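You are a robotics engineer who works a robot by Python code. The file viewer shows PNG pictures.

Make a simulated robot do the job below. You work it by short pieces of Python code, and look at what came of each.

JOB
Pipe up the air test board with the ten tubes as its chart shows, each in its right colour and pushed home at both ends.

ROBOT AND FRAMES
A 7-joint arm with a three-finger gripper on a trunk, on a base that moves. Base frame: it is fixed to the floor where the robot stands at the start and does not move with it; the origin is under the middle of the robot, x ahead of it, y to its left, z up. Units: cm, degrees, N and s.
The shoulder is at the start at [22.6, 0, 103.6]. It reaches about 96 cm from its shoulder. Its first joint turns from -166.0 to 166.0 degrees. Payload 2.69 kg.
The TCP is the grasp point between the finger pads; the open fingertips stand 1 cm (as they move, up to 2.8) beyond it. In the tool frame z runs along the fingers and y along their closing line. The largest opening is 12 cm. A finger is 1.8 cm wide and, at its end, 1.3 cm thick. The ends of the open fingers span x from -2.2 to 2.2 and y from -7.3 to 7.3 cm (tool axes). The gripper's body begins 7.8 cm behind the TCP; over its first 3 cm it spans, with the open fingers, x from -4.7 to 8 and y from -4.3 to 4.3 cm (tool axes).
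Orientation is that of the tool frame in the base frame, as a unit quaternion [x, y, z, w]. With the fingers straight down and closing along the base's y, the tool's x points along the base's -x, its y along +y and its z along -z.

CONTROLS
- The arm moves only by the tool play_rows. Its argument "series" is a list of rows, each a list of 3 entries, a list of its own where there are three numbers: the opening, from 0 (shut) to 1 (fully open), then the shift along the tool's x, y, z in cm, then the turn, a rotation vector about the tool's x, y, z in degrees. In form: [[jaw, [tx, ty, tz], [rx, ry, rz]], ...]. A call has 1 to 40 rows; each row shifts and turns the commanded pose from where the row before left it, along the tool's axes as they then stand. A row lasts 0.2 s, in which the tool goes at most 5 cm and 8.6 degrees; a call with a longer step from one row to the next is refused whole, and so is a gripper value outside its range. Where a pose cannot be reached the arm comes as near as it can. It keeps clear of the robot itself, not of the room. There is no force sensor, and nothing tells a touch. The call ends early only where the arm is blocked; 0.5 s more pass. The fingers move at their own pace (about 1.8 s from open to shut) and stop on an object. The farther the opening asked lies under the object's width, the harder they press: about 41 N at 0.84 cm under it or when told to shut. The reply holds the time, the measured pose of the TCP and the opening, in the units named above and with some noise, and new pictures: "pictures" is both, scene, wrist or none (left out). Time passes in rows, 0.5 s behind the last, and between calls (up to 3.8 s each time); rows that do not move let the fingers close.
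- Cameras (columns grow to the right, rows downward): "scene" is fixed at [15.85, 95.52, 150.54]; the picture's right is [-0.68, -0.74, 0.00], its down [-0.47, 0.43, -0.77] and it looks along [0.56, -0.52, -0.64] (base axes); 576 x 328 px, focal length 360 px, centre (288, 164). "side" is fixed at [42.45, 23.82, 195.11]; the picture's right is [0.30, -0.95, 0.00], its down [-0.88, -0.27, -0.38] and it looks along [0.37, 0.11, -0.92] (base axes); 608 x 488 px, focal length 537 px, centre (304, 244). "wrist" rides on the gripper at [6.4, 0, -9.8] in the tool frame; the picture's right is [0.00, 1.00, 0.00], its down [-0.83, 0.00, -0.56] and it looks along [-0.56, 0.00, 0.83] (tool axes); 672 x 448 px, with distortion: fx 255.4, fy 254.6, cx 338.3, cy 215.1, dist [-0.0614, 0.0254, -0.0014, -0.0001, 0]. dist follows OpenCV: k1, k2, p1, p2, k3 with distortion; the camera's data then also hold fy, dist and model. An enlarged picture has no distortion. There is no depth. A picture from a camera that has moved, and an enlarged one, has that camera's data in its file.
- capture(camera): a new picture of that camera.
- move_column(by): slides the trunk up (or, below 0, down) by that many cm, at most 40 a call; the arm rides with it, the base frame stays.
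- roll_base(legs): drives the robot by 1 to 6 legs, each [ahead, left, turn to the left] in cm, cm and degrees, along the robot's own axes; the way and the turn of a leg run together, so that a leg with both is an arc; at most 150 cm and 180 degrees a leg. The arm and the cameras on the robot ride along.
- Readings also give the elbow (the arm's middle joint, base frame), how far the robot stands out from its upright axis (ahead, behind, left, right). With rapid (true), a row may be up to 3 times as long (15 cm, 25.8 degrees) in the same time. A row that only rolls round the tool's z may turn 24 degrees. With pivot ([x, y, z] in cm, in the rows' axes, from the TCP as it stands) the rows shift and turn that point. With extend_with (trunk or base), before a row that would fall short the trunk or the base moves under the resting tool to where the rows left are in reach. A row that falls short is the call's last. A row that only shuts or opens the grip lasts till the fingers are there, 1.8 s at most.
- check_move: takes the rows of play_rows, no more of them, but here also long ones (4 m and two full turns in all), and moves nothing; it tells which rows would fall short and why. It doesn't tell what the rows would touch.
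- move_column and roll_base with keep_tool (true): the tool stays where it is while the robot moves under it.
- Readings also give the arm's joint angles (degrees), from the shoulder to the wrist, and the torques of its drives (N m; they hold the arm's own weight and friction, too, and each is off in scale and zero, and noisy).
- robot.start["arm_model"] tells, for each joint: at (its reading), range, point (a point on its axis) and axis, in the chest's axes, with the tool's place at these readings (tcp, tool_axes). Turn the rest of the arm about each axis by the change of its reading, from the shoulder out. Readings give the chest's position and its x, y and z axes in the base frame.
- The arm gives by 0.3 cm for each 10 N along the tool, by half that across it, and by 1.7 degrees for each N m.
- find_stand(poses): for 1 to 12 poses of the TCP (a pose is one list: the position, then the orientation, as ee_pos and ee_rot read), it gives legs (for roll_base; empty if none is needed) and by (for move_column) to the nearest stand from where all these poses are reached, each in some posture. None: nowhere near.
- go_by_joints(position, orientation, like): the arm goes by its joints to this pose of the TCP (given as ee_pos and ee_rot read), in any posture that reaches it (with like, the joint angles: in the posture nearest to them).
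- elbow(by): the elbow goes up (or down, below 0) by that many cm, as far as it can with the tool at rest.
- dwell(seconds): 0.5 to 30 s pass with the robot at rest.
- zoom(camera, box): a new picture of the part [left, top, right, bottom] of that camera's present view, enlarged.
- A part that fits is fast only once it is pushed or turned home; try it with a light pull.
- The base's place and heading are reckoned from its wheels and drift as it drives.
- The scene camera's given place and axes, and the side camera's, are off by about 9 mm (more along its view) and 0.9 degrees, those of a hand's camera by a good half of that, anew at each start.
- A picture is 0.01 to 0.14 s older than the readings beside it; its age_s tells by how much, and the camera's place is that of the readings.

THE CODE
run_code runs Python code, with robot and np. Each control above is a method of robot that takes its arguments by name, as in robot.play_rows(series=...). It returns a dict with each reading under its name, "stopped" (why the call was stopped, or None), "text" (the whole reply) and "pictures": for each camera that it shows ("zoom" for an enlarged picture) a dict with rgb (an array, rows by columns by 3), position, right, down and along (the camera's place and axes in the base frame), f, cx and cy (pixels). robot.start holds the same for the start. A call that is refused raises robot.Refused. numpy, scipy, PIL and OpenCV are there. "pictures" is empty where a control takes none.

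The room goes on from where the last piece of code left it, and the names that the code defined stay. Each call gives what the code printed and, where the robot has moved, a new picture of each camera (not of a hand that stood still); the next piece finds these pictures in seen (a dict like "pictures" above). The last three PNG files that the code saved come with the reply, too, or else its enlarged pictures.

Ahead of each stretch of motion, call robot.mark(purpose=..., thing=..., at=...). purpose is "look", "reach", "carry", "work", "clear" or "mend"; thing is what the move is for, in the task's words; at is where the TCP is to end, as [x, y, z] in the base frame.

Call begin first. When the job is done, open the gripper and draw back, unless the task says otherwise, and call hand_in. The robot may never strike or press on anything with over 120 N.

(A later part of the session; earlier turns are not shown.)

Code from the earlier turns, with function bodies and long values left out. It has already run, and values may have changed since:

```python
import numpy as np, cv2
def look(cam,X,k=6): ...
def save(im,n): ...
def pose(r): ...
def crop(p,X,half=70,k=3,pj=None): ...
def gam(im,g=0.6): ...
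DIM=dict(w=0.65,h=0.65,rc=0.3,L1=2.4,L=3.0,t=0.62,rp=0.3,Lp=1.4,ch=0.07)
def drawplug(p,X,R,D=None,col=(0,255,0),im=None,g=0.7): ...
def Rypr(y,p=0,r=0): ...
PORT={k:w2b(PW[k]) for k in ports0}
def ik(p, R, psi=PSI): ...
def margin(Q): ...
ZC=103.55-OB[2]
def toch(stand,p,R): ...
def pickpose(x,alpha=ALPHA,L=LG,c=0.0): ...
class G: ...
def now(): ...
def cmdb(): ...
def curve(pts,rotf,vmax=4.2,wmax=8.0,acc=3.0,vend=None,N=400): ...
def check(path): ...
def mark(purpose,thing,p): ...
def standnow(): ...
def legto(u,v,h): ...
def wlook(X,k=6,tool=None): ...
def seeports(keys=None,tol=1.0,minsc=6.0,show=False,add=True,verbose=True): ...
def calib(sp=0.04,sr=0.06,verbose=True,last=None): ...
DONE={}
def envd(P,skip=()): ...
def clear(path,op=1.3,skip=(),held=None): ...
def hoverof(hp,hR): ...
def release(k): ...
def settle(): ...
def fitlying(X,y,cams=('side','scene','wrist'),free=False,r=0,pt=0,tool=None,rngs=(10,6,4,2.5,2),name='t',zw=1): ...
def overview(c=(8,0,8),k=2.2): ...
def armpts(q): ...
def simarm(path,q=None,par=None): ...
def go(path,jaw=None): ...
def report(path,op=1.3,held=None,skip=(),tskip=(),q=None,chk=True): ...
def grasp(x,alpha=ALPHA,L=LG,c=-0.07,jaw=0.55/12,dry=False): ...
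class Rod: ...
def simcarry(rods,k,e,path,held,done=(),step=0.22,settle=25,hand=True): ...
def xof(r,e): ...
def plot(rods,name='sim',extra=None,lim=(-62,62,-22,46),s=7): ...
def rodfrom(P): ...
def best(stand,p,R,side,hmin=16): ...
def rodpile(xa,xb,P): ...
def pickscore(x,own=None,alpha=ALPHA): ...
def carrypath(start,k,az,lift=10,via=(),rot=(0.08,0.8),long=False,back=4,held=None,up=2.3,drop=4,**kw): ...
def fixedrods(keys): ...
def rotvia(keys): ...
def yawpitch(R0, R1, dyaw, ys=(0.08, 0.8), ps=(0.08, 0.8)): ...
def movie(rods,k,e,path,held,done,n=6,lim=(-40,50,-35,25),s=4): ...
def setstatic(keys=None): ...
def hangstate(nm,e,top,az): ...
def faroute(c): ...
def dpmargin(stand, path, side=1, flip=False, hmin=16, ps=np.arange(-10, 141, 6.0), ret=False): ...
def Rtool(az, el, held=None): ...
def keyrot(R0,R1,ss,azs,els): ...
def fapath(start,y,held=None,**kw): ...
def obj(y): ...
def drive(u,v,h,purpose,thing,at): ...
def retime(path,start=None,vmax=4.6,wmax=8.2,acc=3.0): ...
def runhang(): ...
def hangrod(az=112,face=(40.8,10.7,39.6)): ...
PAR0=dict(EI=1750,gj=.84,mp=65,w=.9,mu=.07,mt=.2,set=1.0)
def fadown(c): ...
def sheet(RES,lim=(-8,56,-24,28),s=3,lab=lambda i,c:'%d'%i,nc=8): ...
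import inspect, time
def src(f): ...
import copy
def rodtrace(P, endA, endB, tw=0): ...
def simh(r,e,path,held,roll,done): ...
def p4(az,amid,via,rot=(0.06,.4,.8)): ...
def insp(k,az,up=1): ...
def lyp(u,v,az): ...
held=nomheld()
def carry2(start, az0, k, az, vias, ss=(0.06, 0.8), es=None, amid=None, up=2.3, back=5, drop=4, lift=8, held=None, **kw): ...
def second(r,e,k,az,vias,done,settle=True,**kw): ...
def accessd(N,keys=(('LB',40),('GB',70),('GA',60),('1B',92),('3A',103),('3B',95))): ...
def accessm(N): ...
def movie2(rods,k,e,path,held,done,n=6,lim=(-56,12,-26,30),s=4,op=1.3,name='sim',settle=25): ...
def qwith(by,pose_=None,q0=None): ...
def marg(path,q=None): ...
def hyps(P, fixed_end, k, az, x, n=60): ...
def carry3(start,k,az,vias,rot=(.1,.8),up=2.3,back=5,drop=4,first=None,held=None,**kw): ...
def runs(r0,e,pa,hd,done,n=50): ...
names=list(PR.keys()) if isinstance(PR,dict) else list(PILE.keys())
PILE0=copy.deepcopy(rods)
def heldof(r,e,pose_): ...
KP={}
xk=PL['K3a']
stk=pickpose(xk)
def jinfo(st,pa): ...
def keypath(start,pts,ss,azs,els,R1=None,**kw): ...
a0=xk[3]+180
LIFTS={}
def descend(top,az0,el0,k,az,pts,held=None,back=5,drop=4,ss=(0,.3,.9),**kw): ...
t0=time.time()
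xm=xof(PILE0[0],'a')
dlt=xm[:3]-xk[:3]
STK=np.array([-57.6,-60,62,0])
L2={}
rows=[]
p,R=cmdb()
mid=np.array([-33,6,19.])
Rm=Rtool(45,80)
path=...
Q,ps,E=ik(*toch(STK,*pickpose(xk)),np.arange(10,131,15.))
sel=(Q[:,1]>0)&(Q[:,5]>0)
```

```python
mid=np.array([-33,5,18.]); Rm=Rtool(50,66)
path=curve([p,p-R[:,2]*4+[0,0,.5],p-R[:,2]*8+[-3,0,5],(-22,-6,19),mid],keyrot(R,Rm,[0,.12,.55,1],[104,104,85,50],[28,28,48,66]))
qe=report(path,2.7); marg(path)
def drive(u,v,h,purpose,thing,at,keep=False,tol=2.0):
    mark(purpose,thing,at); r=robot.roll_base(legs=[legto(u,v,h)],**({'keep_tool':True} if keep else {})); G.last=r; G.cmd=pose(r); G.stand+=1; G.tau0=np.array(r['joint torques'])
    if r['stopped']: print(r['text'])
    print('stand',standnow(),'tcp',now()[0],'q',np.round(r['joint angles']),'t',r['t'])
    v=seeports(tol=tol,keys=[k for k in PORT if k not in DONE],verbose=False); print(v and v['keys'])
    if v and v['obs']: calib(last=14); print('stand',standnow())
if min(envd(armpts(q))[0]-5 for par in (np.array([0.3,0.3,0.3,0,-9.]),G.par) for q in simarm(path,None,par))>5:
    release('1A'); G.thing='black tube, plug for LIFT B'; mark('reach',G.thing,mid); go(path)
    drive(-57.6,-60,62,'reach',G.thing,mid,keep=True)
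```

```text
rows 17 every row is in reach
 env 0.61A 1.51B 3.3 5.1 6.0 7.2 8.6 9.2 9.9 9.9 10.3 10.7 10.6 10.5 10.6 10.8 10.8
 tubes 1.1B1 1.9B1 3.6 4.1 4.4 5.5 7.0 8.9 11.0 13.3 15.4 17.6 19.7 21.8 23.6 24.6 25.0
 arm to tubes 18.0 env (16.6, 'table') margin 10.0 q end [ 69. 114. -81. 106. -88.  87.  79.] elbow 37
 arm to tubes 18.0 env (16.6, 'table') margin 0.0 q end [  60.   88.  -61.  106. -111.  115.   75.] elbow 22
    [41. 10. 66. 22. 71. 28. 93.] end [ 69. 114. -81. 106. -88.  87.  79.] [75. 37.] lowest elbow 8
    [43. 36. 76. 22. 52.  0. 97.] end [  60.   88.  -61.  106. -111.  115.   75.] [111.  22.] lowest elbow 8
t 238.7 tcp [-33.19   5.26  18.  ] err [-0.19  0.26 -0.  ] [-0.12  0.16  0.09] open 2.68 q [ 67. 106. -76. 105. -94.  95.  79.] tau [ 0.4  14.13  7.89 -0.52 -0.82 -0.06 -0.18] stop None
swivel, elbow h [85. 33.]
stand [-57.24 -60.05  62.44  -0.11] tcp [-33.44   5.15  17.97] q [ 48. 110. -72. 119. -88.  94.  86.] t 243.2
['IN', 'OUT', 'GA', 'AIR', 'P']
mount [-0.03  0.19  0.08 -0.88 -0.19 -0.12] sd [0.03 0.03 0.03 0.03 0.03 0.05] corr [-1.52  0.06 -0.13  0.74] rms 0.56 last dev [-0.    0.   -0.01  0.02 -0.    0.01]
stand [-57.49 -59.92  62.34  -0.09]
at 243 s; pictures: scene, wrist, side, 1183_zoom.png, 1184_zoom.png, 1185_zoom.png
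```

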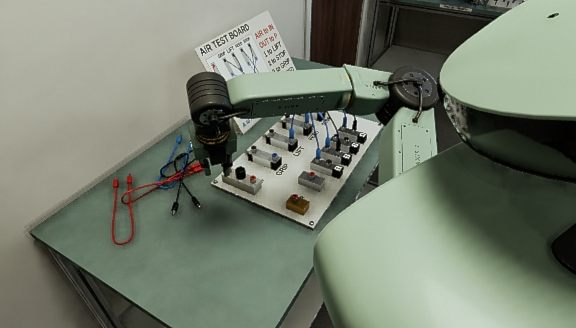

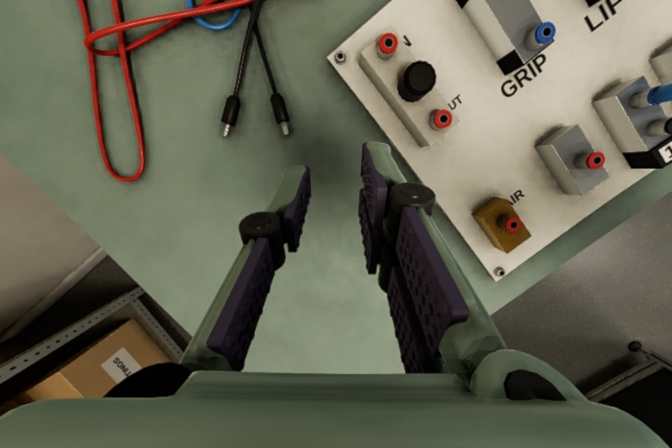

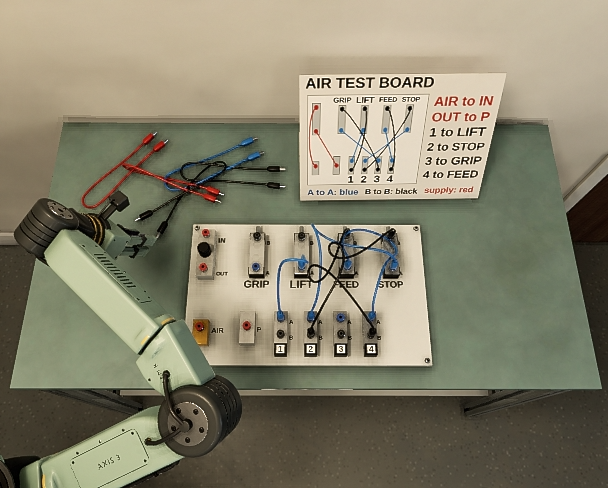

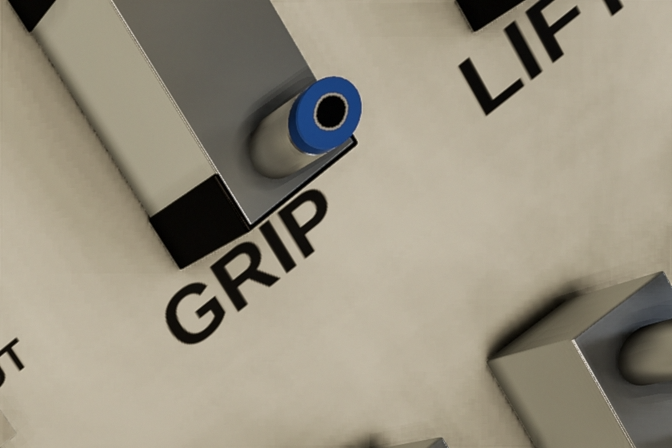

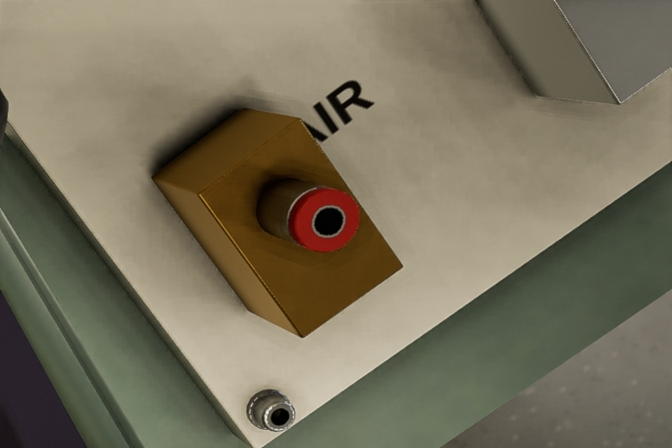

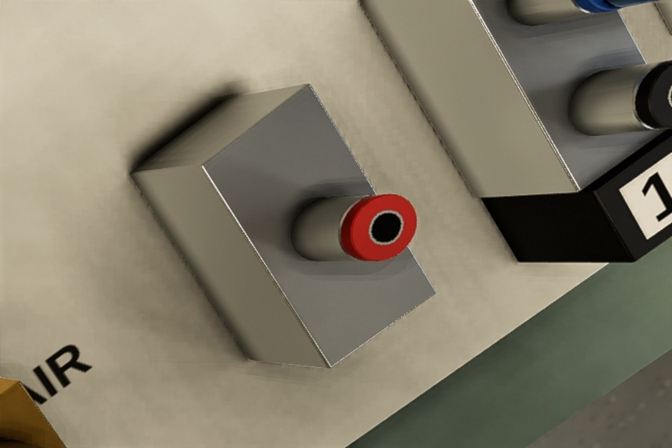

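```python
x=fitlying(xk[:3],xk[3],cams=('wrist','scene','side'),free=True,pt=xk[4],r=xk[5],zw=.3)
hp,hR=pickpose(x); hov=hoverof(hp,hR); p,R=cmdb()
path=curve([p,(-35,14,15),hov-hR[:,2]*3.5,hov],keyrot(R,hR,[0,.92],[50,x[3]+180],[66,118-x[4]]))
qe=report(path,2.7); marg(path); print(clear([(hp,hR)],2.7))
```

```text
plug [ -38.49   17.9     0.5  -150.23    4.32   12.97] hand off [ 0.01 -0.   -0.05] sd [0.01 0.01 0.03 0.35 0.73 2.69] rms 0.4
rows 12 every row is in reach
 env 11.0 10.6 10.1 9.6 9.4 9.5 9.5 8.0 6.4 4.8 3.3 2.7
 tubes 25.7 26.0 26.6 27.4 28.5 29.6 30.3 30.8 31.1 31.3 31.5 31.5
 arm to tubes 17.1 env (12.1, 'wall') margin 1.0 q end [  3.  95. -93.  35. -67. 113.  72.] elbow 25
 arm to tubes 18.1 env (12.1, 'wall') margin 5.0 q end [   2.  101. -111.   35.  -50.  108.   69.] elbow 27
    [117.  15.  53.  29.  76.   1.  86.] end [  3.  95. -93.  35. -67. 113.  72.] [86. 25.] lowest elbow 25
    [117.  14.  36.  29.  76.   5.  86.] end [   2.  101. -111.   35.  -50.  108.   69.] [67. 27.] lowest elbow 27
[(0.03, 'table')]
at 243 s; pictures: scene, wrist, side, t.png
```

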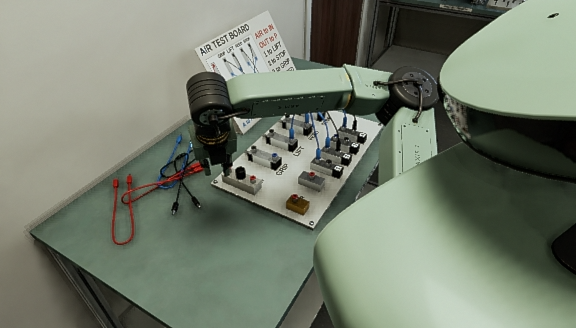

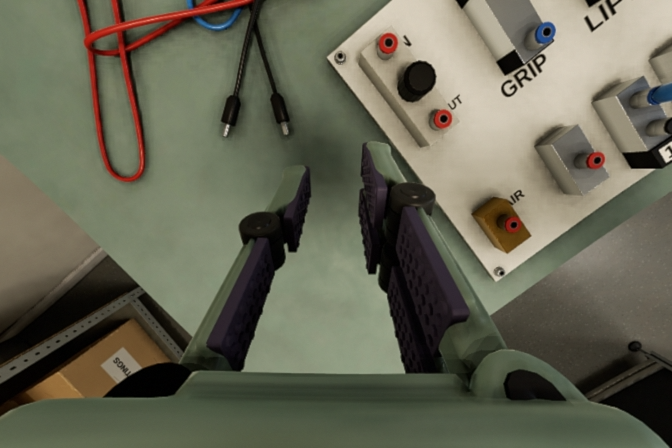

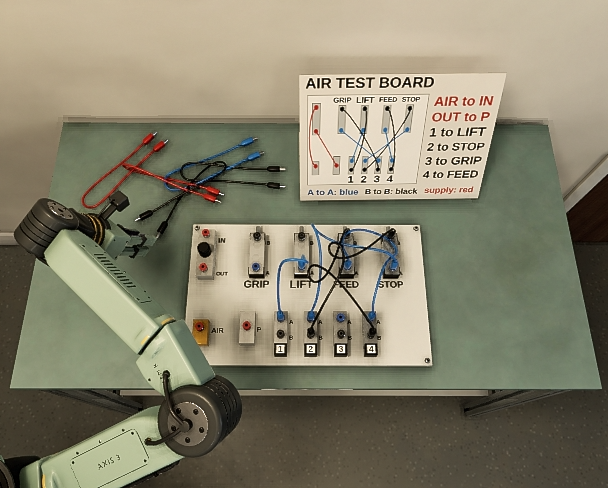

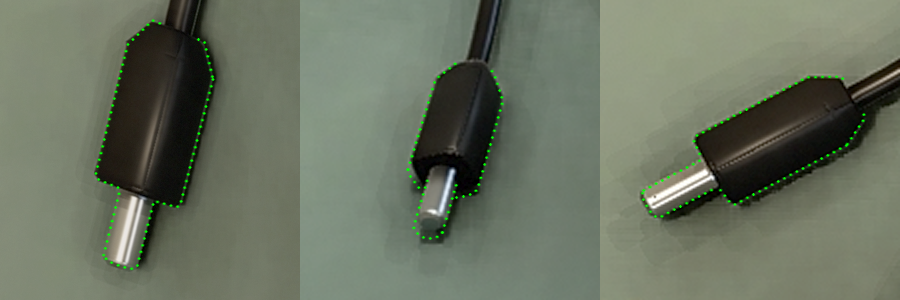

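```python
ims=[]
for r_ in (-40,-20,20,40):
    xx=fitlying([-38.5,17.9,.75],-150,cams=('wrist','scene','side'),free=True,pt=4,r=r_,zw=2,name='tt')
    ims.append(np.hstack([drawplug(crop(v,xx[:3]-Rypr(*xx[3:6])[:,0]*.8,h_,k_),xx[:3],Rypr(*xx[3:6]),DIM,g=.45) for v,(h_,k_) in zip(G.V,((150,1),(75,2),(75,2)))]))
save(np.vstack([np.hstack(ims[:2]),np.hstack(ims[2:])]),'t')
```

```text
plug [ -38.35   17.78    0.87 -145.35   -6.36  -59.98] hand off [ 0.04  0.01 -0.06] sd [0.01 0.01 0.02 0.27 0.58 1.94] rms 0.41
plug [ -38.49   17.89    0.53 -150.09    3.99   12.29] hand off [ 0.01  0.   -0.06] sd [0.01 0.01 0.02 0.31 0.64 2.8 ] rms 0.4
plug [ -38.51   17.92    0.45 -150.7     5.48   20.88] hand off [ 0.   -0.   -0.06] sd [0.01 0.01 0.02 0.29 0.6  2.64] rms 0.43
plug [ -38.45   17.85    0.63 -150.16    4.18   30.65] hand off [ 0.03  0.   -0.05] sd [0.01 0.01 0.03 0.35 0.73 1.97] rms 0.41
at 243 s; pictures: tt.png, t.png
```

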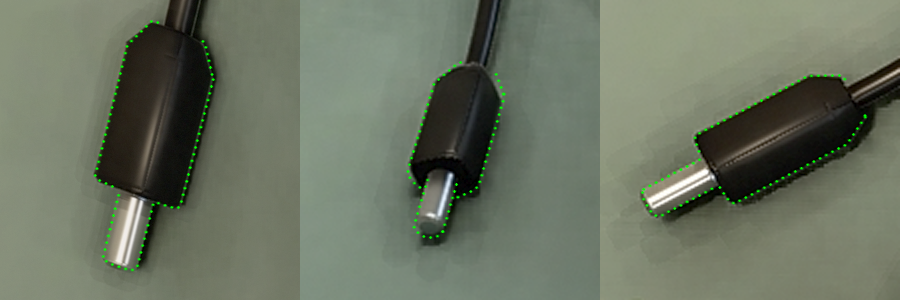

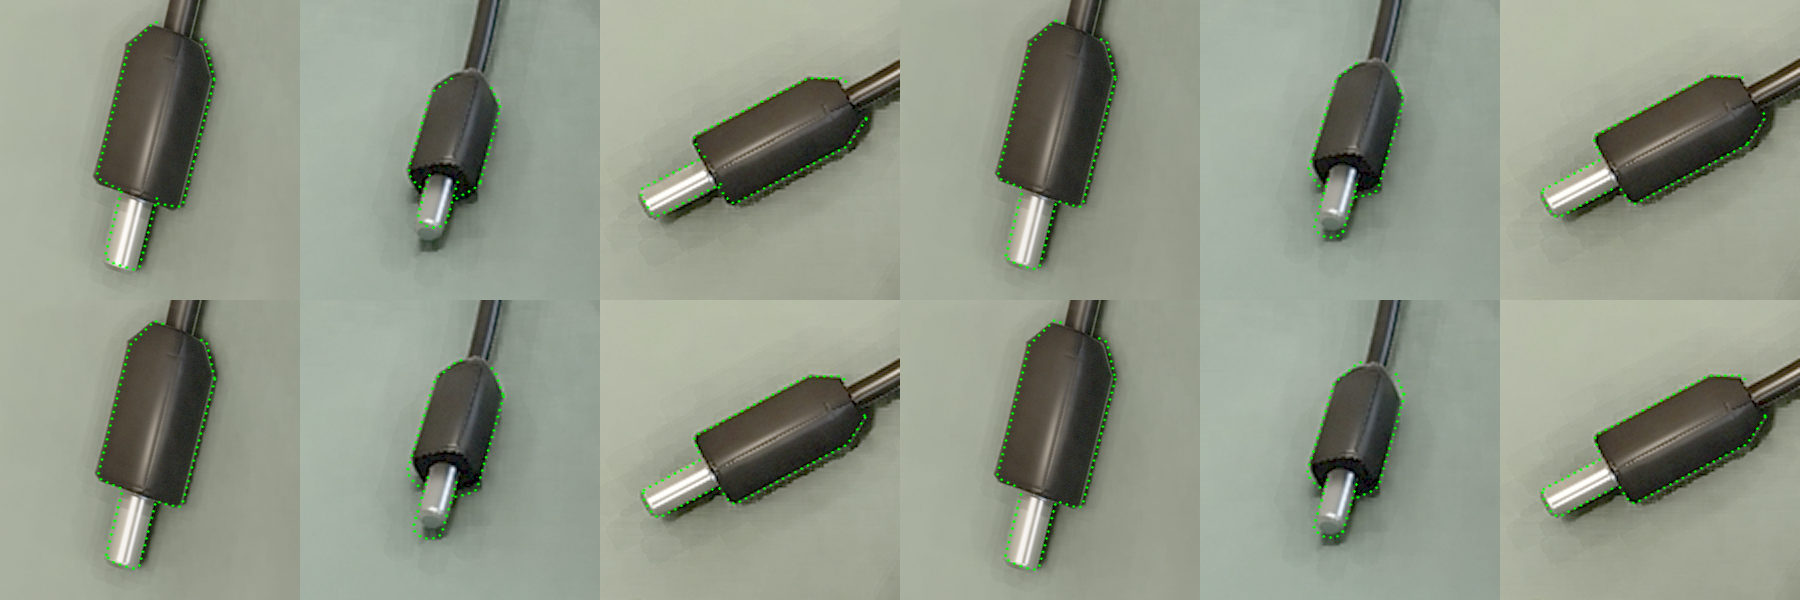

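```python
x=np.array([-38.47,17.87,.66,-150.2,4,4.]); hp,hR=pickpose(x); hov=hoverof(hp,hR)
path=curve([p,(-35,14,15),hov-hR[:,2]*3.5,hov],keyrot(R,hR,[0,.92],[50,x[3]+180],[66,118-x[4]]))
marg(path); print(check(path))
mark('reach',G.thing,hov); go(path)
T=settle(); ims=[]
for r_ in (-20,5,30):
    xx=fitlying(x[:3],x[3],tool=T,cams=('wrist','scene','side'),free=True,pt=4,r=r_,zw=2,name='tt')
    ims.append(np.hstack([drawplug(crop(v,xx[:3]-Rypr(*xx[3:6])[:,0]*.8,h_,k_),xx[:3],Rypr(*xx[3:6]),DIM,g=.45) for v,(h_,k_) in zip(G.V,((150,1),(75,2),(75,2)))]))
save(np.vstack(ims),'t')
```

```text
[117.  15.  59.  28.  76.   8.  86.] end [ 13.  94. -88.  51. -66. 106.  75.] [90. 25.] lowest elbow 25
    [117.  14.  41.  28.  76.  15.  86.] end [  12.  103. -106.   51.  -49.   98.   70.] [70. 29.] lowest elbow 29
every row is in reach
t 245.8 tcp [-36.4   19.34   6.56] err [-0.1  -0.08  0.19] [-0.    0.29  0.23] open 2.68 q [ 13.  95. -88.  50. -65. 105.  74.] tau [ 0.7  22.44  6.16  0.94  0.77  0.47 -0.1 ] stop None
swivel, elbow h [89. 25.]
plug [ -38.43   17.82    0.7  -147.86   -0.46   13.62] hand off [ 0.07  0.06 -0.02] sd [0.01 0.01 0.02 0.12 0.29 0.93] rms 0.43
plug [ -38.41   17.83    0.7  -147.99   -0.96   15.31] hand off [ 0.08  0.06 -0.04] sd [0.01 0.01 0.02 0.11 0.28 0.93] rms 0.41
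plug [ -38.45   17.8     0.72 -147.88   -0.9    15.59] hand off [ 0.05  0.03 -0.01] sd [0.01 0.01 0.02 0.11 0.28 0.88] rms 0.4
at 246 s; pictures: scene, wrist, side, tt.png, t.png
```

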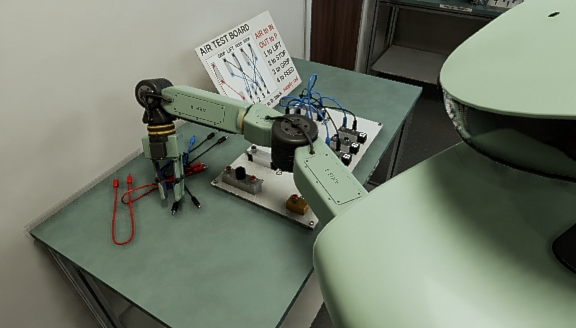

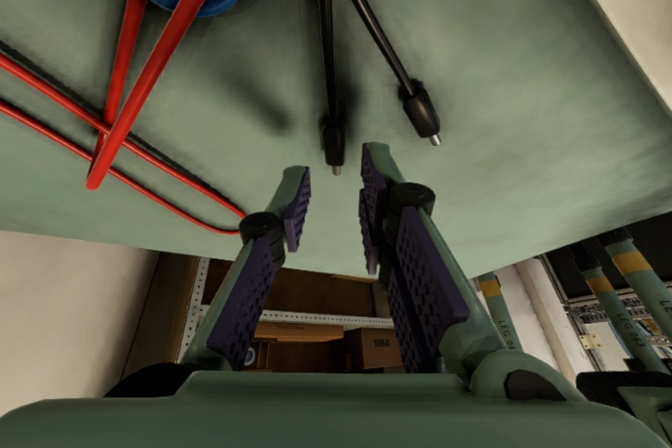

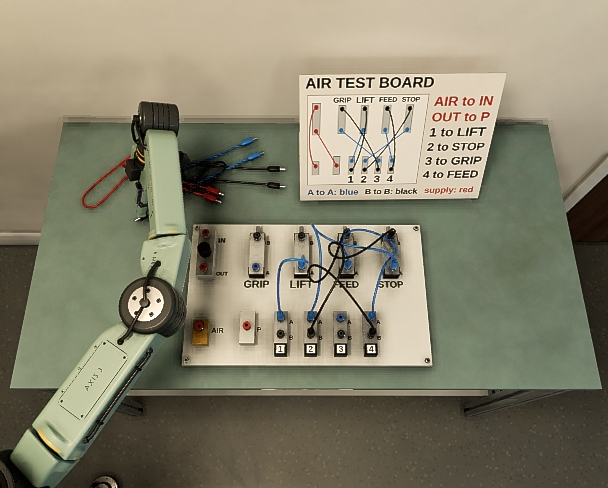

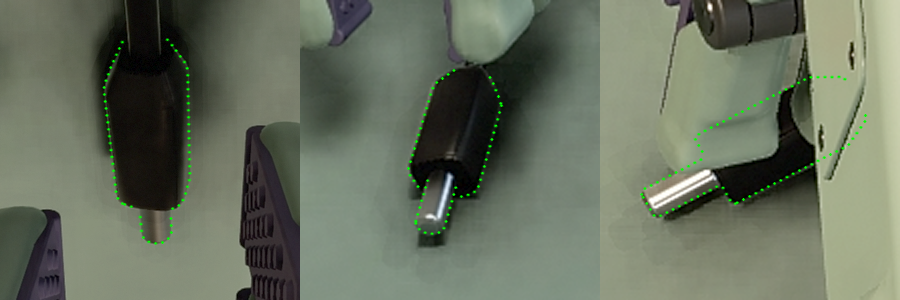

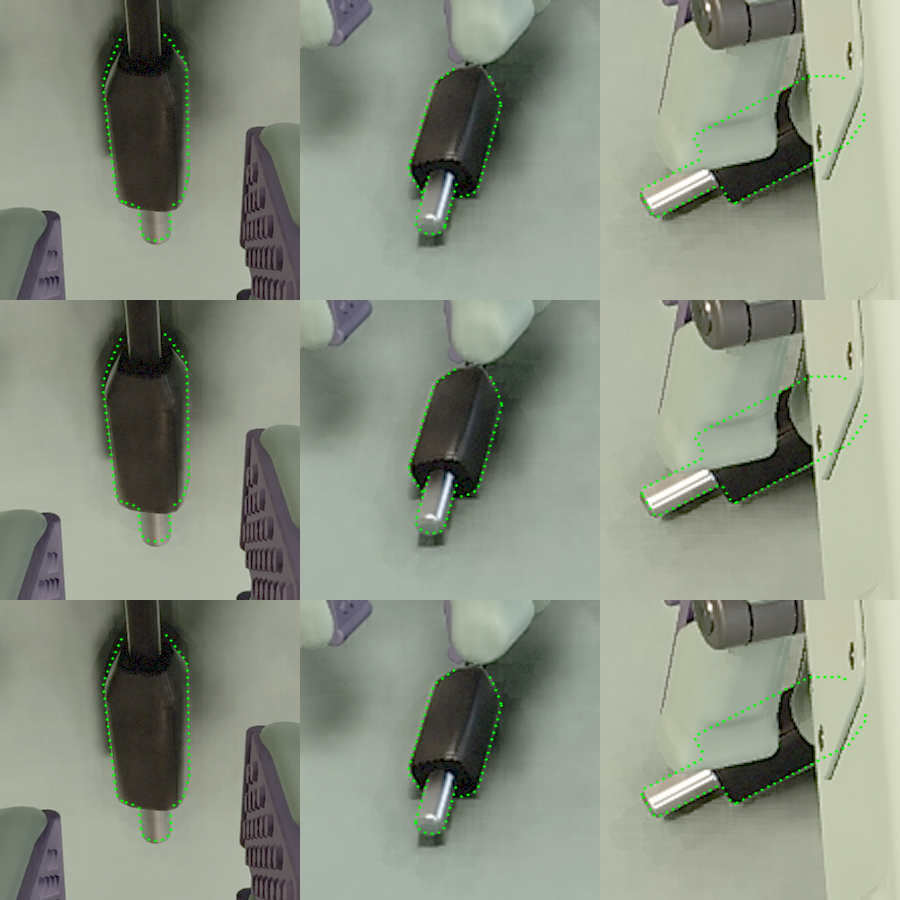

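```python
x=xx.copy(); x[4]=0; x[5]=5; x[2]=0.70
pth=grasp(x,c=-0.02,dry=True); print(clear(pth,2.7)[-2:]); marg(pth)
grasp(x,c=-0.02)
st0=cmdb(); a0=x[3]+180
pa=keypath(st0,[st0[0]+[0,0,5],(-29,26,14),(-20,33,26),(-23,27,45)],[0,.04,.4,.8],[a0,a0,50,62],[118,118,45,24]); qe=report(pa,1.3,held=G.held); marg(pa)
```

```text
[(0.37, 'table'), (0.19, 'table')]
    [151.  29.  57.  42.  99.   7.  97.] end [ 10.  92. -90.  45. -65. 107.  70.] [90. 23.] lowest elbow 23
    [151.  29.  54.  42.  99.   8.  97.] end [ 10.  93. -93.  45. -62. 106.  69.] [86. 24.] lowest elbow 24
t 248.5 tcp [-36.63  19.34   3.55] err [-0.04  0.05 -0.02] [0.04 0.08 0.13] open 1.34 q [ 10.  92. -90.  44. -65. 108.  70.] tau [ 0.17 22.15  5.82  0.82  0.95  0.7  -0.19] stop None
rows 24 every row is in reach
 env 0.6table 2.3 4.2 5.4 6.2 6.8 7.3 7.9 8.6 9.3 10.2 11.3 12.8 14.3 13.3 12.7 12.3 12.3 12.7 13.3 14.1 14.8 15.3 15.5
 tubes 28.6 28.7 29.7 30.9 31.2 31.3 31.5 31.7 31.8 31.7 31.4 31.1 30.9 30.6 30.1 29.6 28.9 28.3 28.2 29.0 30.6 32.0 32.8 33.0
 arm to tubes 17.9 env (12.8, 'knob') margin 2.0 q end [  37.  122.  -75.   80. -112.   66.   56.] elbow 42
 arm to tubes 15.1 env (12.7, 'knob') margin 4.0 q end [  27.  104.  -54.   80. -134.   84.   45.] elbow 32
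    [127.   2.  52.  40.  42.   5.  91.] end [  37.  122.  -75.   80. -112.   66.   56.] [77. 42.] lowest elbow 23
    [132.  20.  58.  40.  28.   4.  97.] end [  27.  104.  -54.   80. -134.   84.   45.] [109.  32.] lowest elbow 23
at 249 s; pictures: scene, wrist, side, g.png
```

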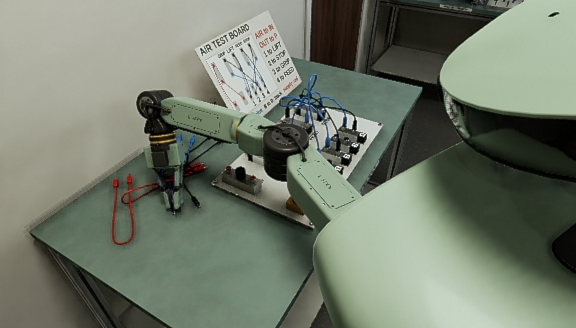

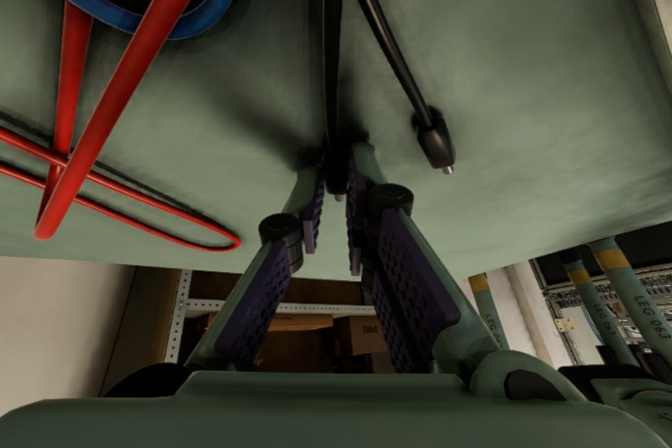

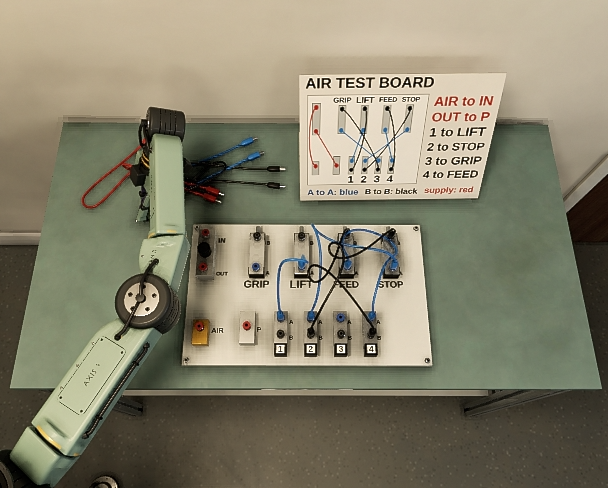

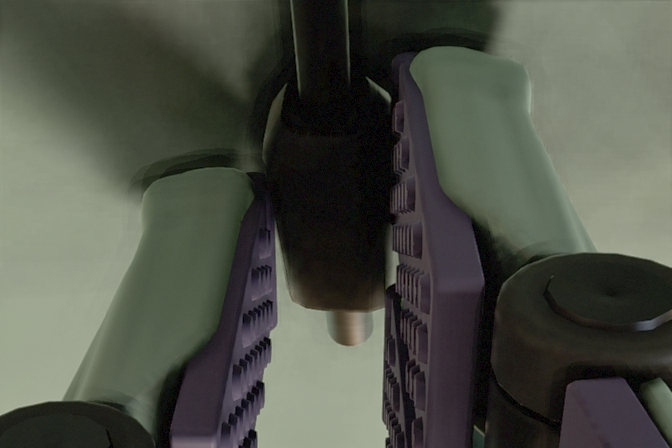

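```python
pa=keypath(st0,[st0[0]+[0,0,4],(-29,25,14),(-20,33,26),(-23,27,45)],[0,.015,.36,.8],[a0,a0,50,62],[118,117,45,24],vmax=2.8,acc=4); print(check(pa),min(clear(pa[1:],1.3,held=G.held))); marg(pa)
mark('carry',G.thing,pa[-1][0]); go(pa); overview((-25,26,14),2.0)
```

```text
every row is in reach (1.13, 'table')
    [127.   2.  52.  43.  41.   8.  88.] end [  37.  122.  -75.   80. -112.   66.   56.] [78. 42.] lowest elbow 23
    [132.  21.  58.  43.  27.   7.  94.] end [  27.  103.  -54.   80. -134.   84.   45.] [110.  32.] lowest elbow 23
t 254.5 tcp [-22.83  27.1   44.97] err [ 0.17  0.1  -0.03] [-0.29  0.27 -0.14] open 1.34 q [  31.  111.  -62.   80. -125.   78.   50.] tau [ 0.19 18.48  7.22  0.17 -1.53 -1.3  -0.09] stop None
swivel, elbow h [97. 36.]
at 255 s; pictures: scene, wrist, side, v1.png, v2.png
```

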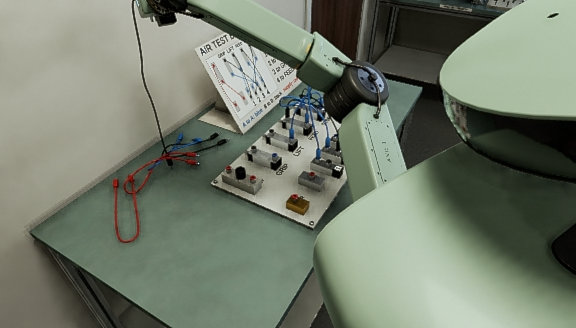

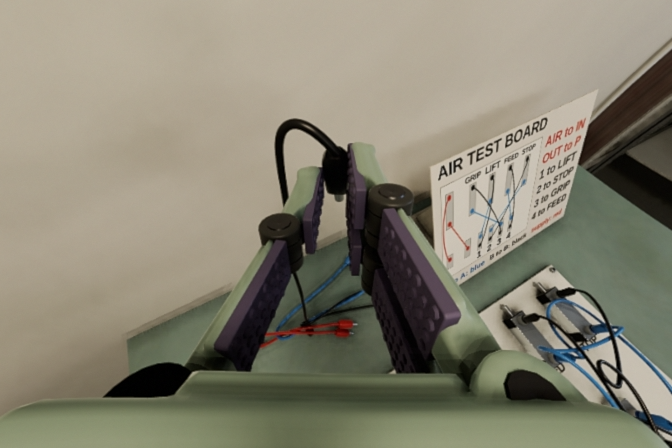

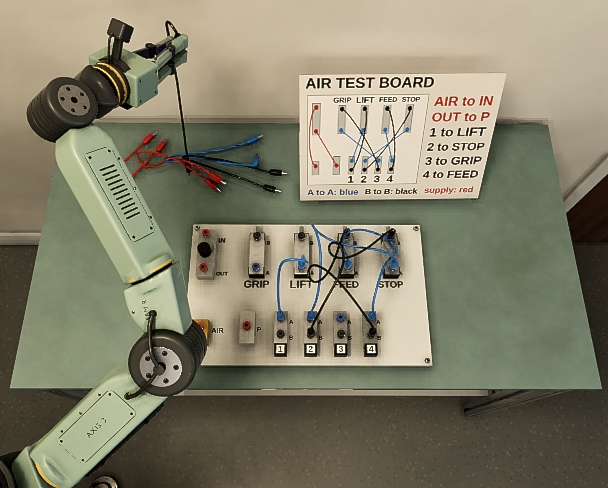

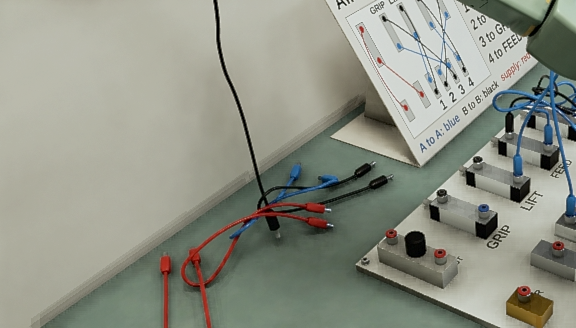

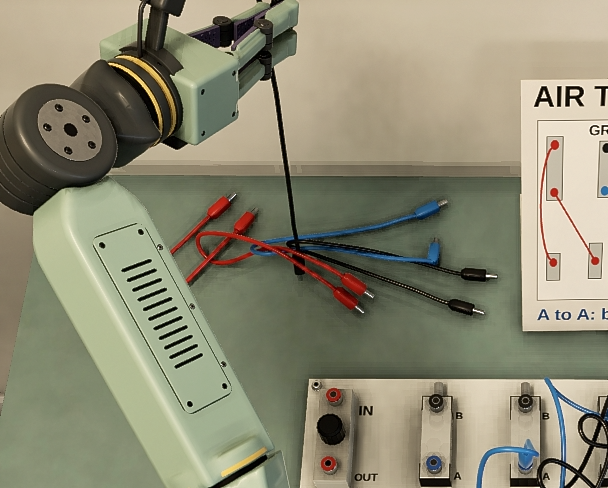

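```python
c=np.array([-24,29,5.]); save(gam(look('scene',c,4.5)['rgb'],.7),'v1'); save(gam(look('side',c,4)['rgb'],.8),'v2'); save(gam(wlook(c,3.5)['rgb'],.7),'v3')
```

```text
at 260 s; pictures: v1.png, v2.png, v3.png
```

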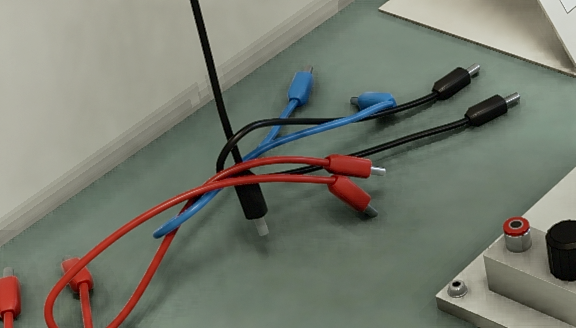

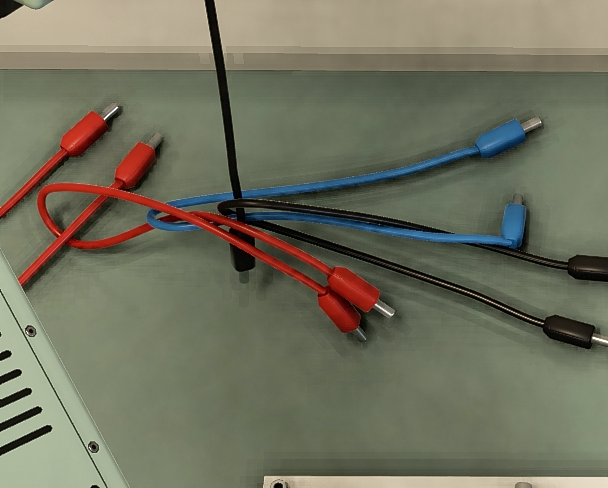

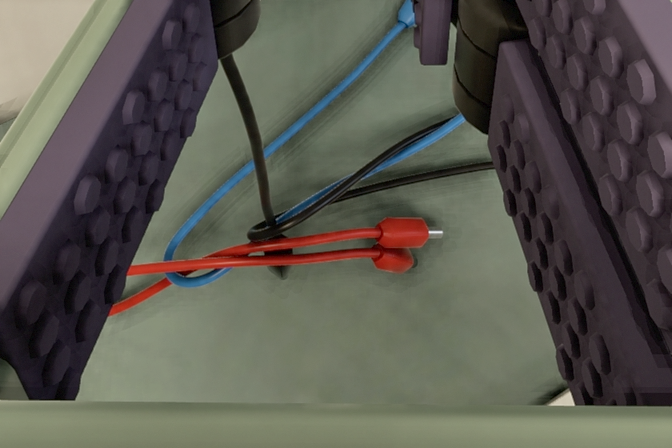

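```python
c=np.array([-12,33,1.]); a=look('scene',c,10)['rgb']; b=look('side',c,10)['rgb']; w=wlook(c,6)['rgb']
save(np.hstack([gam(a,.7),gam(b[80:408],.8)]),'v1'); save(gam(w,.7),'v2')
c=np.array([-26,29,3.5]); a=look('scene',c,9)['rgb']; b=look('side',c,9)['rgb']; save(np.hstack([gam(a,.55),gam(b[80:408],.6)]),'v3')
```

```text
at 266 s; pictures: v1.png, v2.png, v3.png
```

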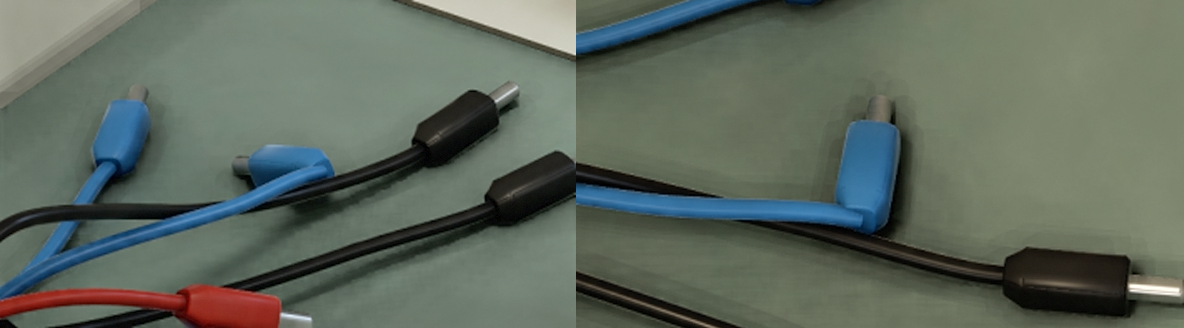

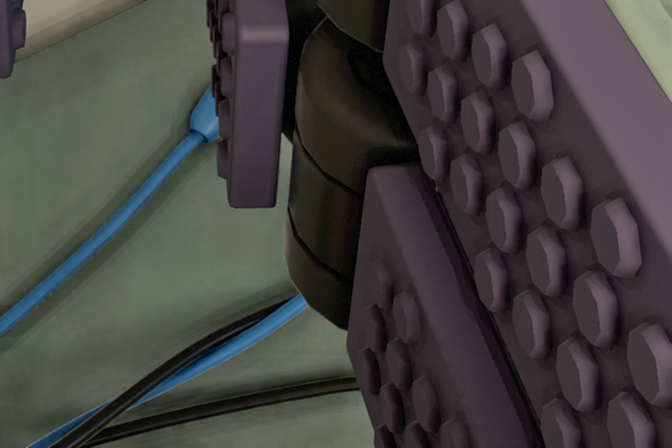

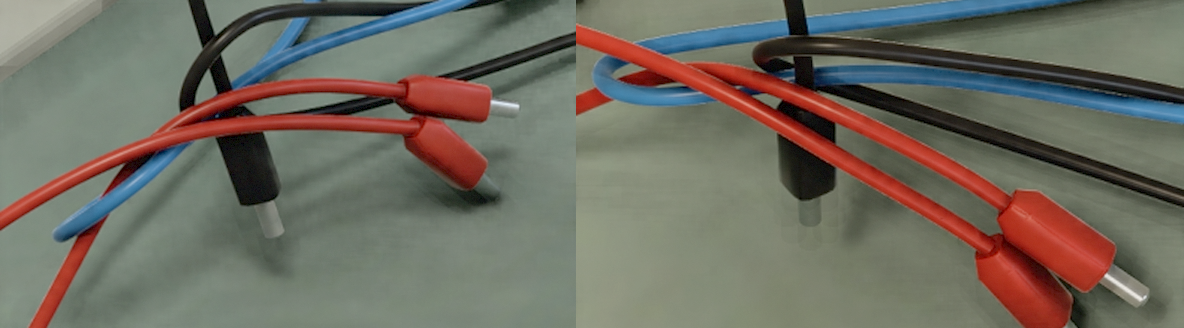

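```python
p,R=cmdb(); pa=curve([p,p+[7,1,2],p+[10,1,8]],lambda s:R,vmax=2.2,acc=3); print(check(pa)); marg(pa)
mark('carry',G.thing,pa[-1][0]); go(pa)
c=np.array([-22,29,8.]); save(gam(look('scene',c,3)['rgb'],.7),'v1'); save(gam(look('side',c,3)['rgb'],.8),'v2')
```

```text
every row is in reach
    [132.   8.  85.  49.  39.  38. 123.] end [  26.  116.  -59.   51. -119.   71.   27.] [106.  39.] lowest elbow 36
    [132.  10.  85.  49.  39.  38. 123.] end [  24.  114.  -54.   51. -124.   73.   26.] [112.  38.] lowest elbow 36
t 272.6 tcp [-12.91  28.12  52.93] err [ 0.09  0.12 -0.07] [-0.15  0.22 -0.14] open 1.34 q [  25.  116.  -58.   50. -120.   72.   27.] tau [ 0.78 19.83  5.28  1.88 -0.85 -1.86 -0.12] stop None
swivel, elbow h [108.  39.]
at 273 s; pictures: scene, wrist, side, v1.png, v2.png
```

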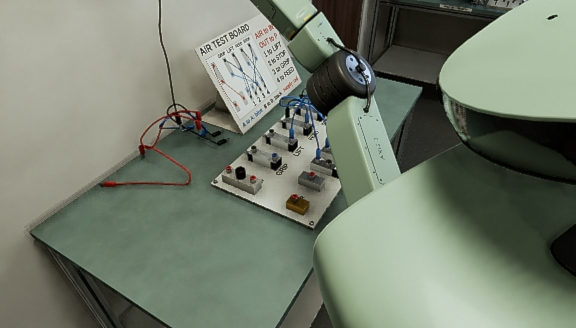

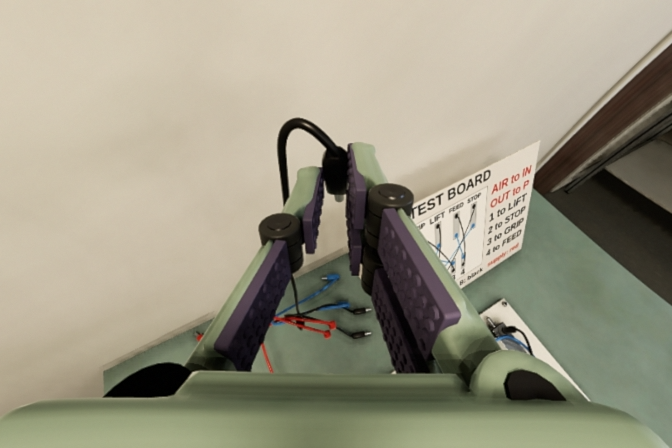

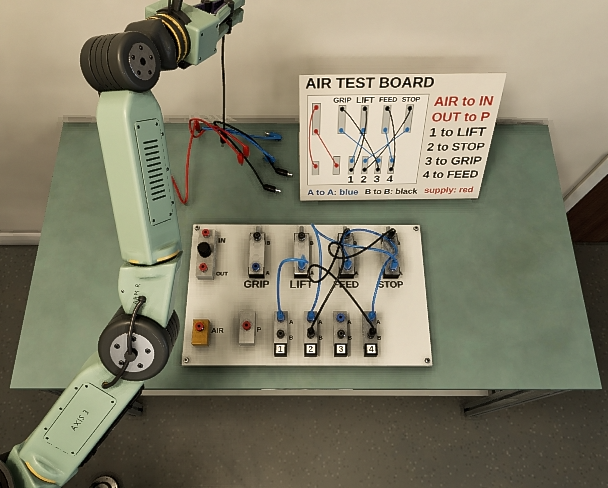

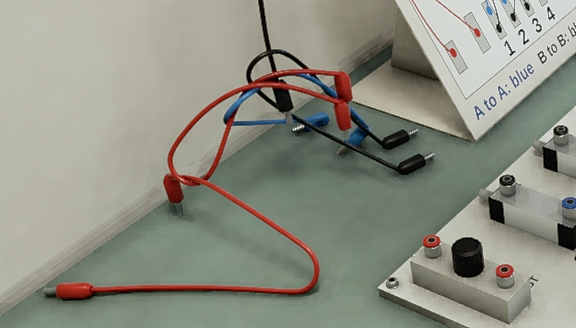

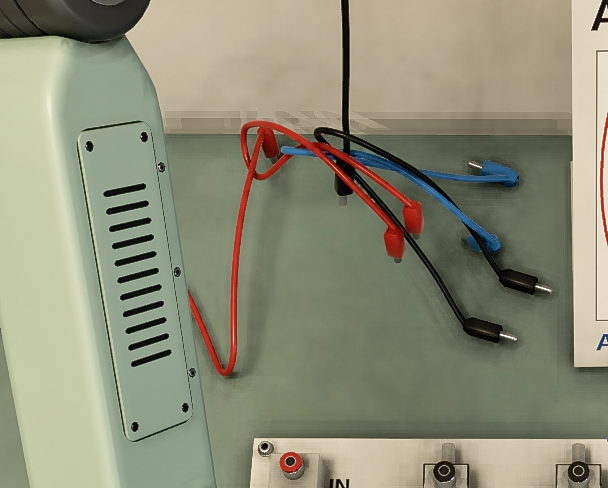

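```python
c=np.array([-18,33,11.]); a=look('scene',c,7); b=look('side',c,6); w=wlook(c,6); VZ=[a,b,w]
save(cv2.resize(gam(a['rgb'],.55),None,fx=2,fy=2,interpolation=cv2.INTER_CUBIC),'v1'); save(cv2.resize(gam(b['rgb'],.6),None,fx=2,fy=2,interpolation=cv2.INTER_CUBIC),'v2'); save(cv2.resize(gam(w['rgb'],.55),None,fx=1.6,fy=1.6,interpolation=cv2.INTER_CUBIC),'v3')
```

```text
at 278 s; pictures: v1.png, v2.png, v3.png
```

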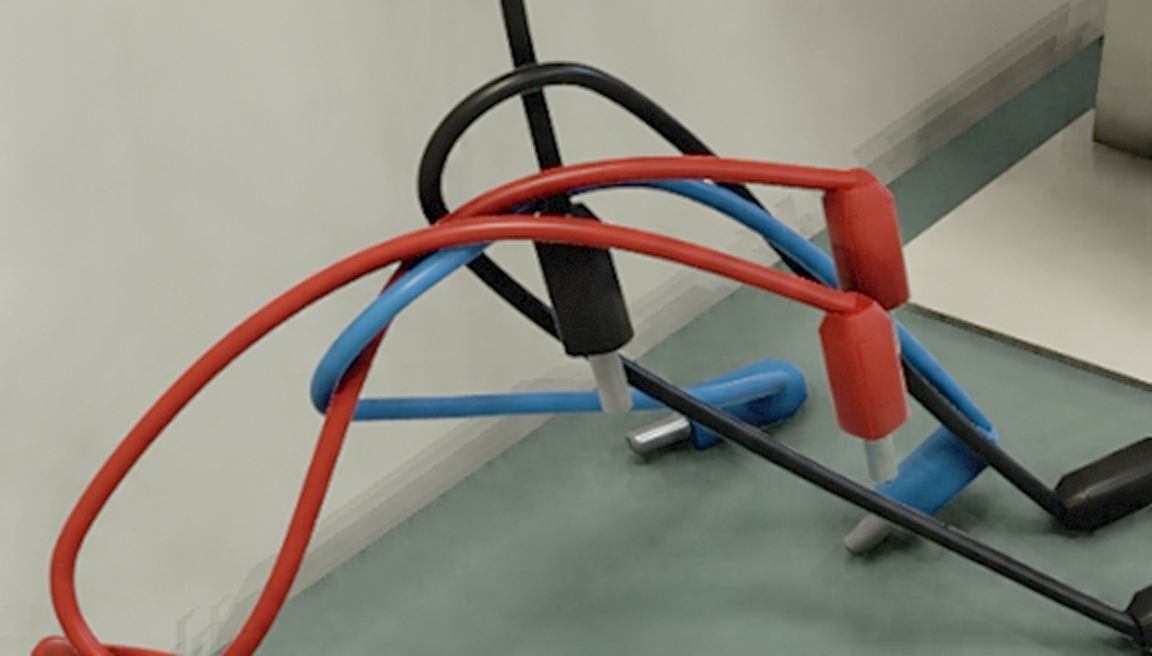

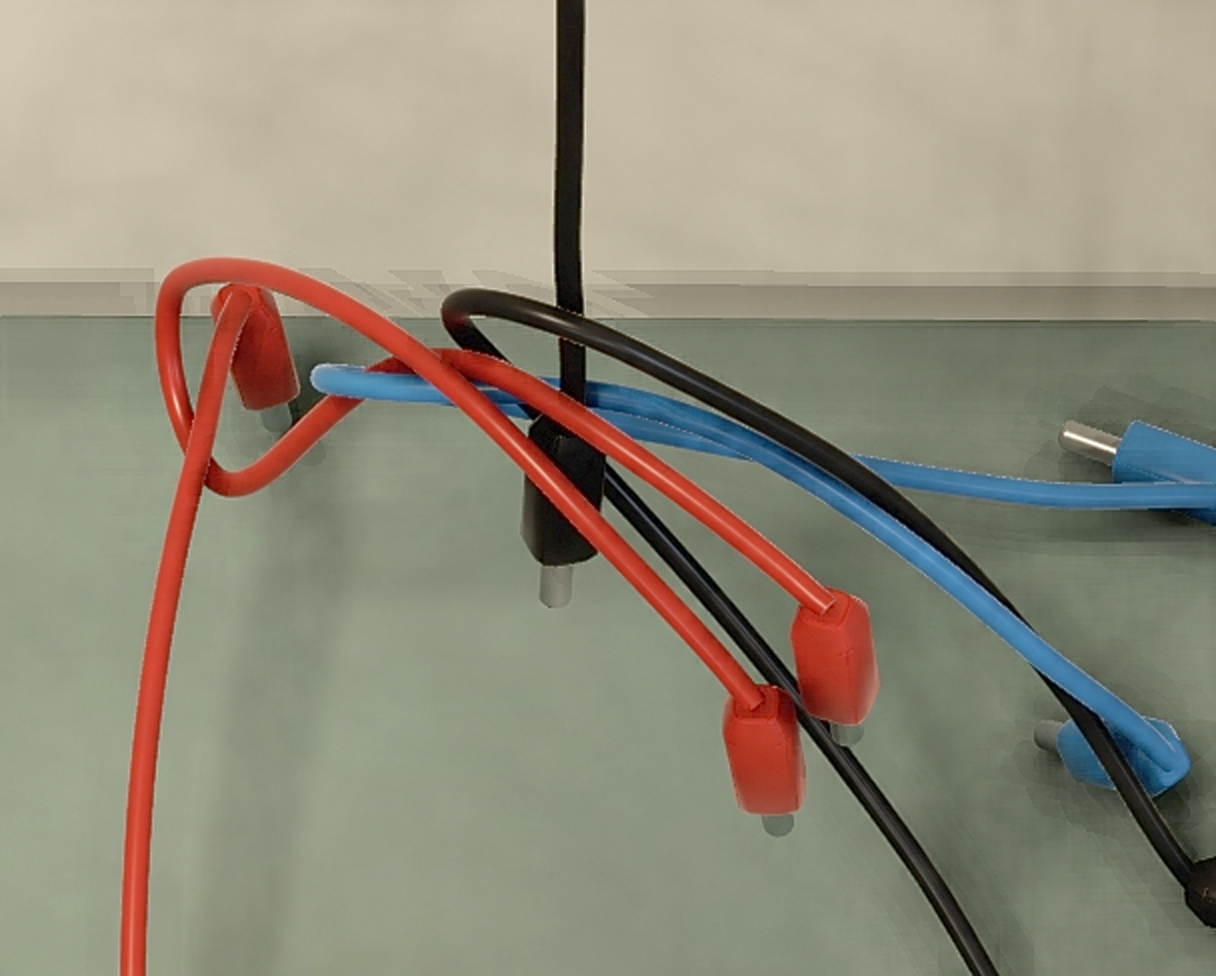

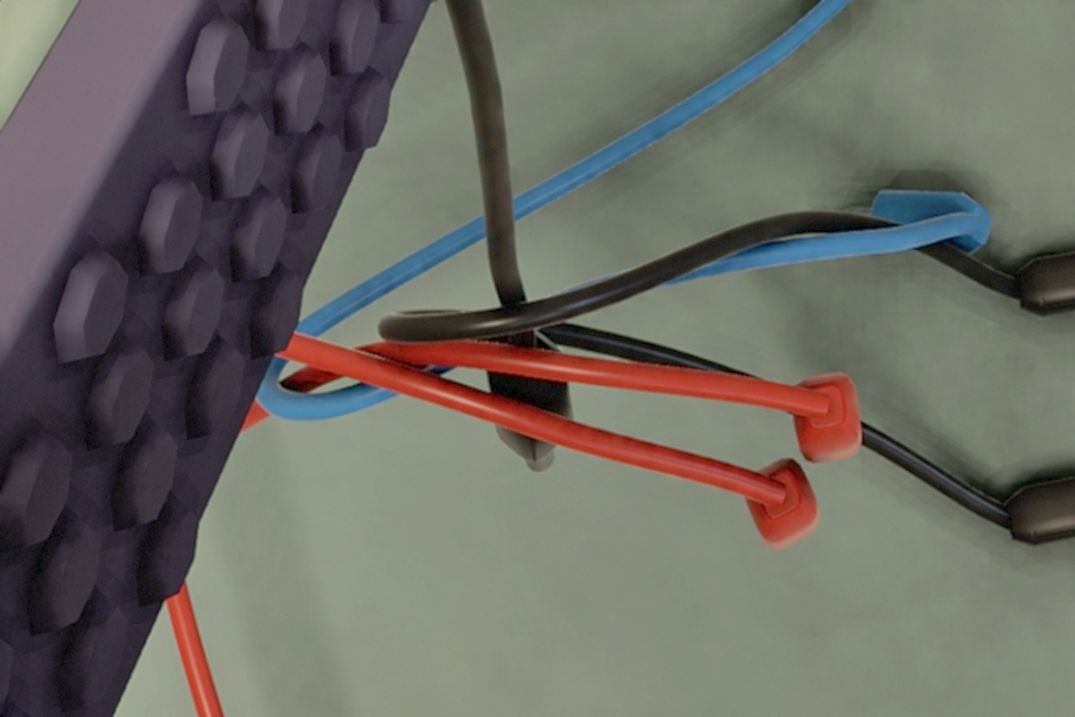

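```python
p,R=cmdb(); end=np.array([-19,21,33.])
pa=keypath((p,R),[(-20,26,52),(-23,24,45),end],[0,.3,1],[62,62,55],[24,24,28],vmax=2.2,acc=3); qe=report(pa,1.3,held=G.held); marg(pa)
mark('mend',G.thing,end); go(pa)
c=np.array([-24,30,4.]); save(gam(look('scene',c,3)['rgb'],.7),'v1'); save(gam(look('side',c,2.6)['rgb'],.8),'v2')
```

```text
rows 15 every row is in reach
 env 14.6 14.9 15.4 16.1 16.8 17.4 18.1 18.6 19.2 19.8 20.3 20.8 21.1 20.7 20.6
 tubes 34.3 34.4 34.2 33.7 32.9 31.9 30.7 29.4 28.1 26.7 25.4 24.2 23.2 22.6 22.4
 arm to tubes 17.3 env (23.7, 'table') margin 8.0 q end [  43.  101.  -66.  100. -130.   83.   62.] elbow 30
 arm to tubes 19.7 env (24.3, 'table') margin 8.0 q end [  46.  110.  -73.  100. -124.   75.   67.] elbow 35
    [121.   8.  81.  47.  34.  32. 110.] end [  43.  101.  -66.  100. -130.   83.   62.] [97. 30.] lowest elbow 30
    [118.   8.  74.  47.  40.  39. 105.] end [  46.  110.  -73.  100. -124.   75.   67.] [85. 35.] lowest elbow 35
t 285.8 tcp [-18.91  20.9   32.9 ] err [ 0.09 -0.1  -0.1 ] [-0.05  0.19  0.09] open 1.34 q [  43.  100.  -65.  100. -131.   84.   61.] tau [ 0.52 16.39  8.    0.25 -1.5  -0.69 -0.18] stop None
swivel, elbow h [99. 29.]
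at 286 s; pictures: scene, wrist, side, v1.png, v2.png
```

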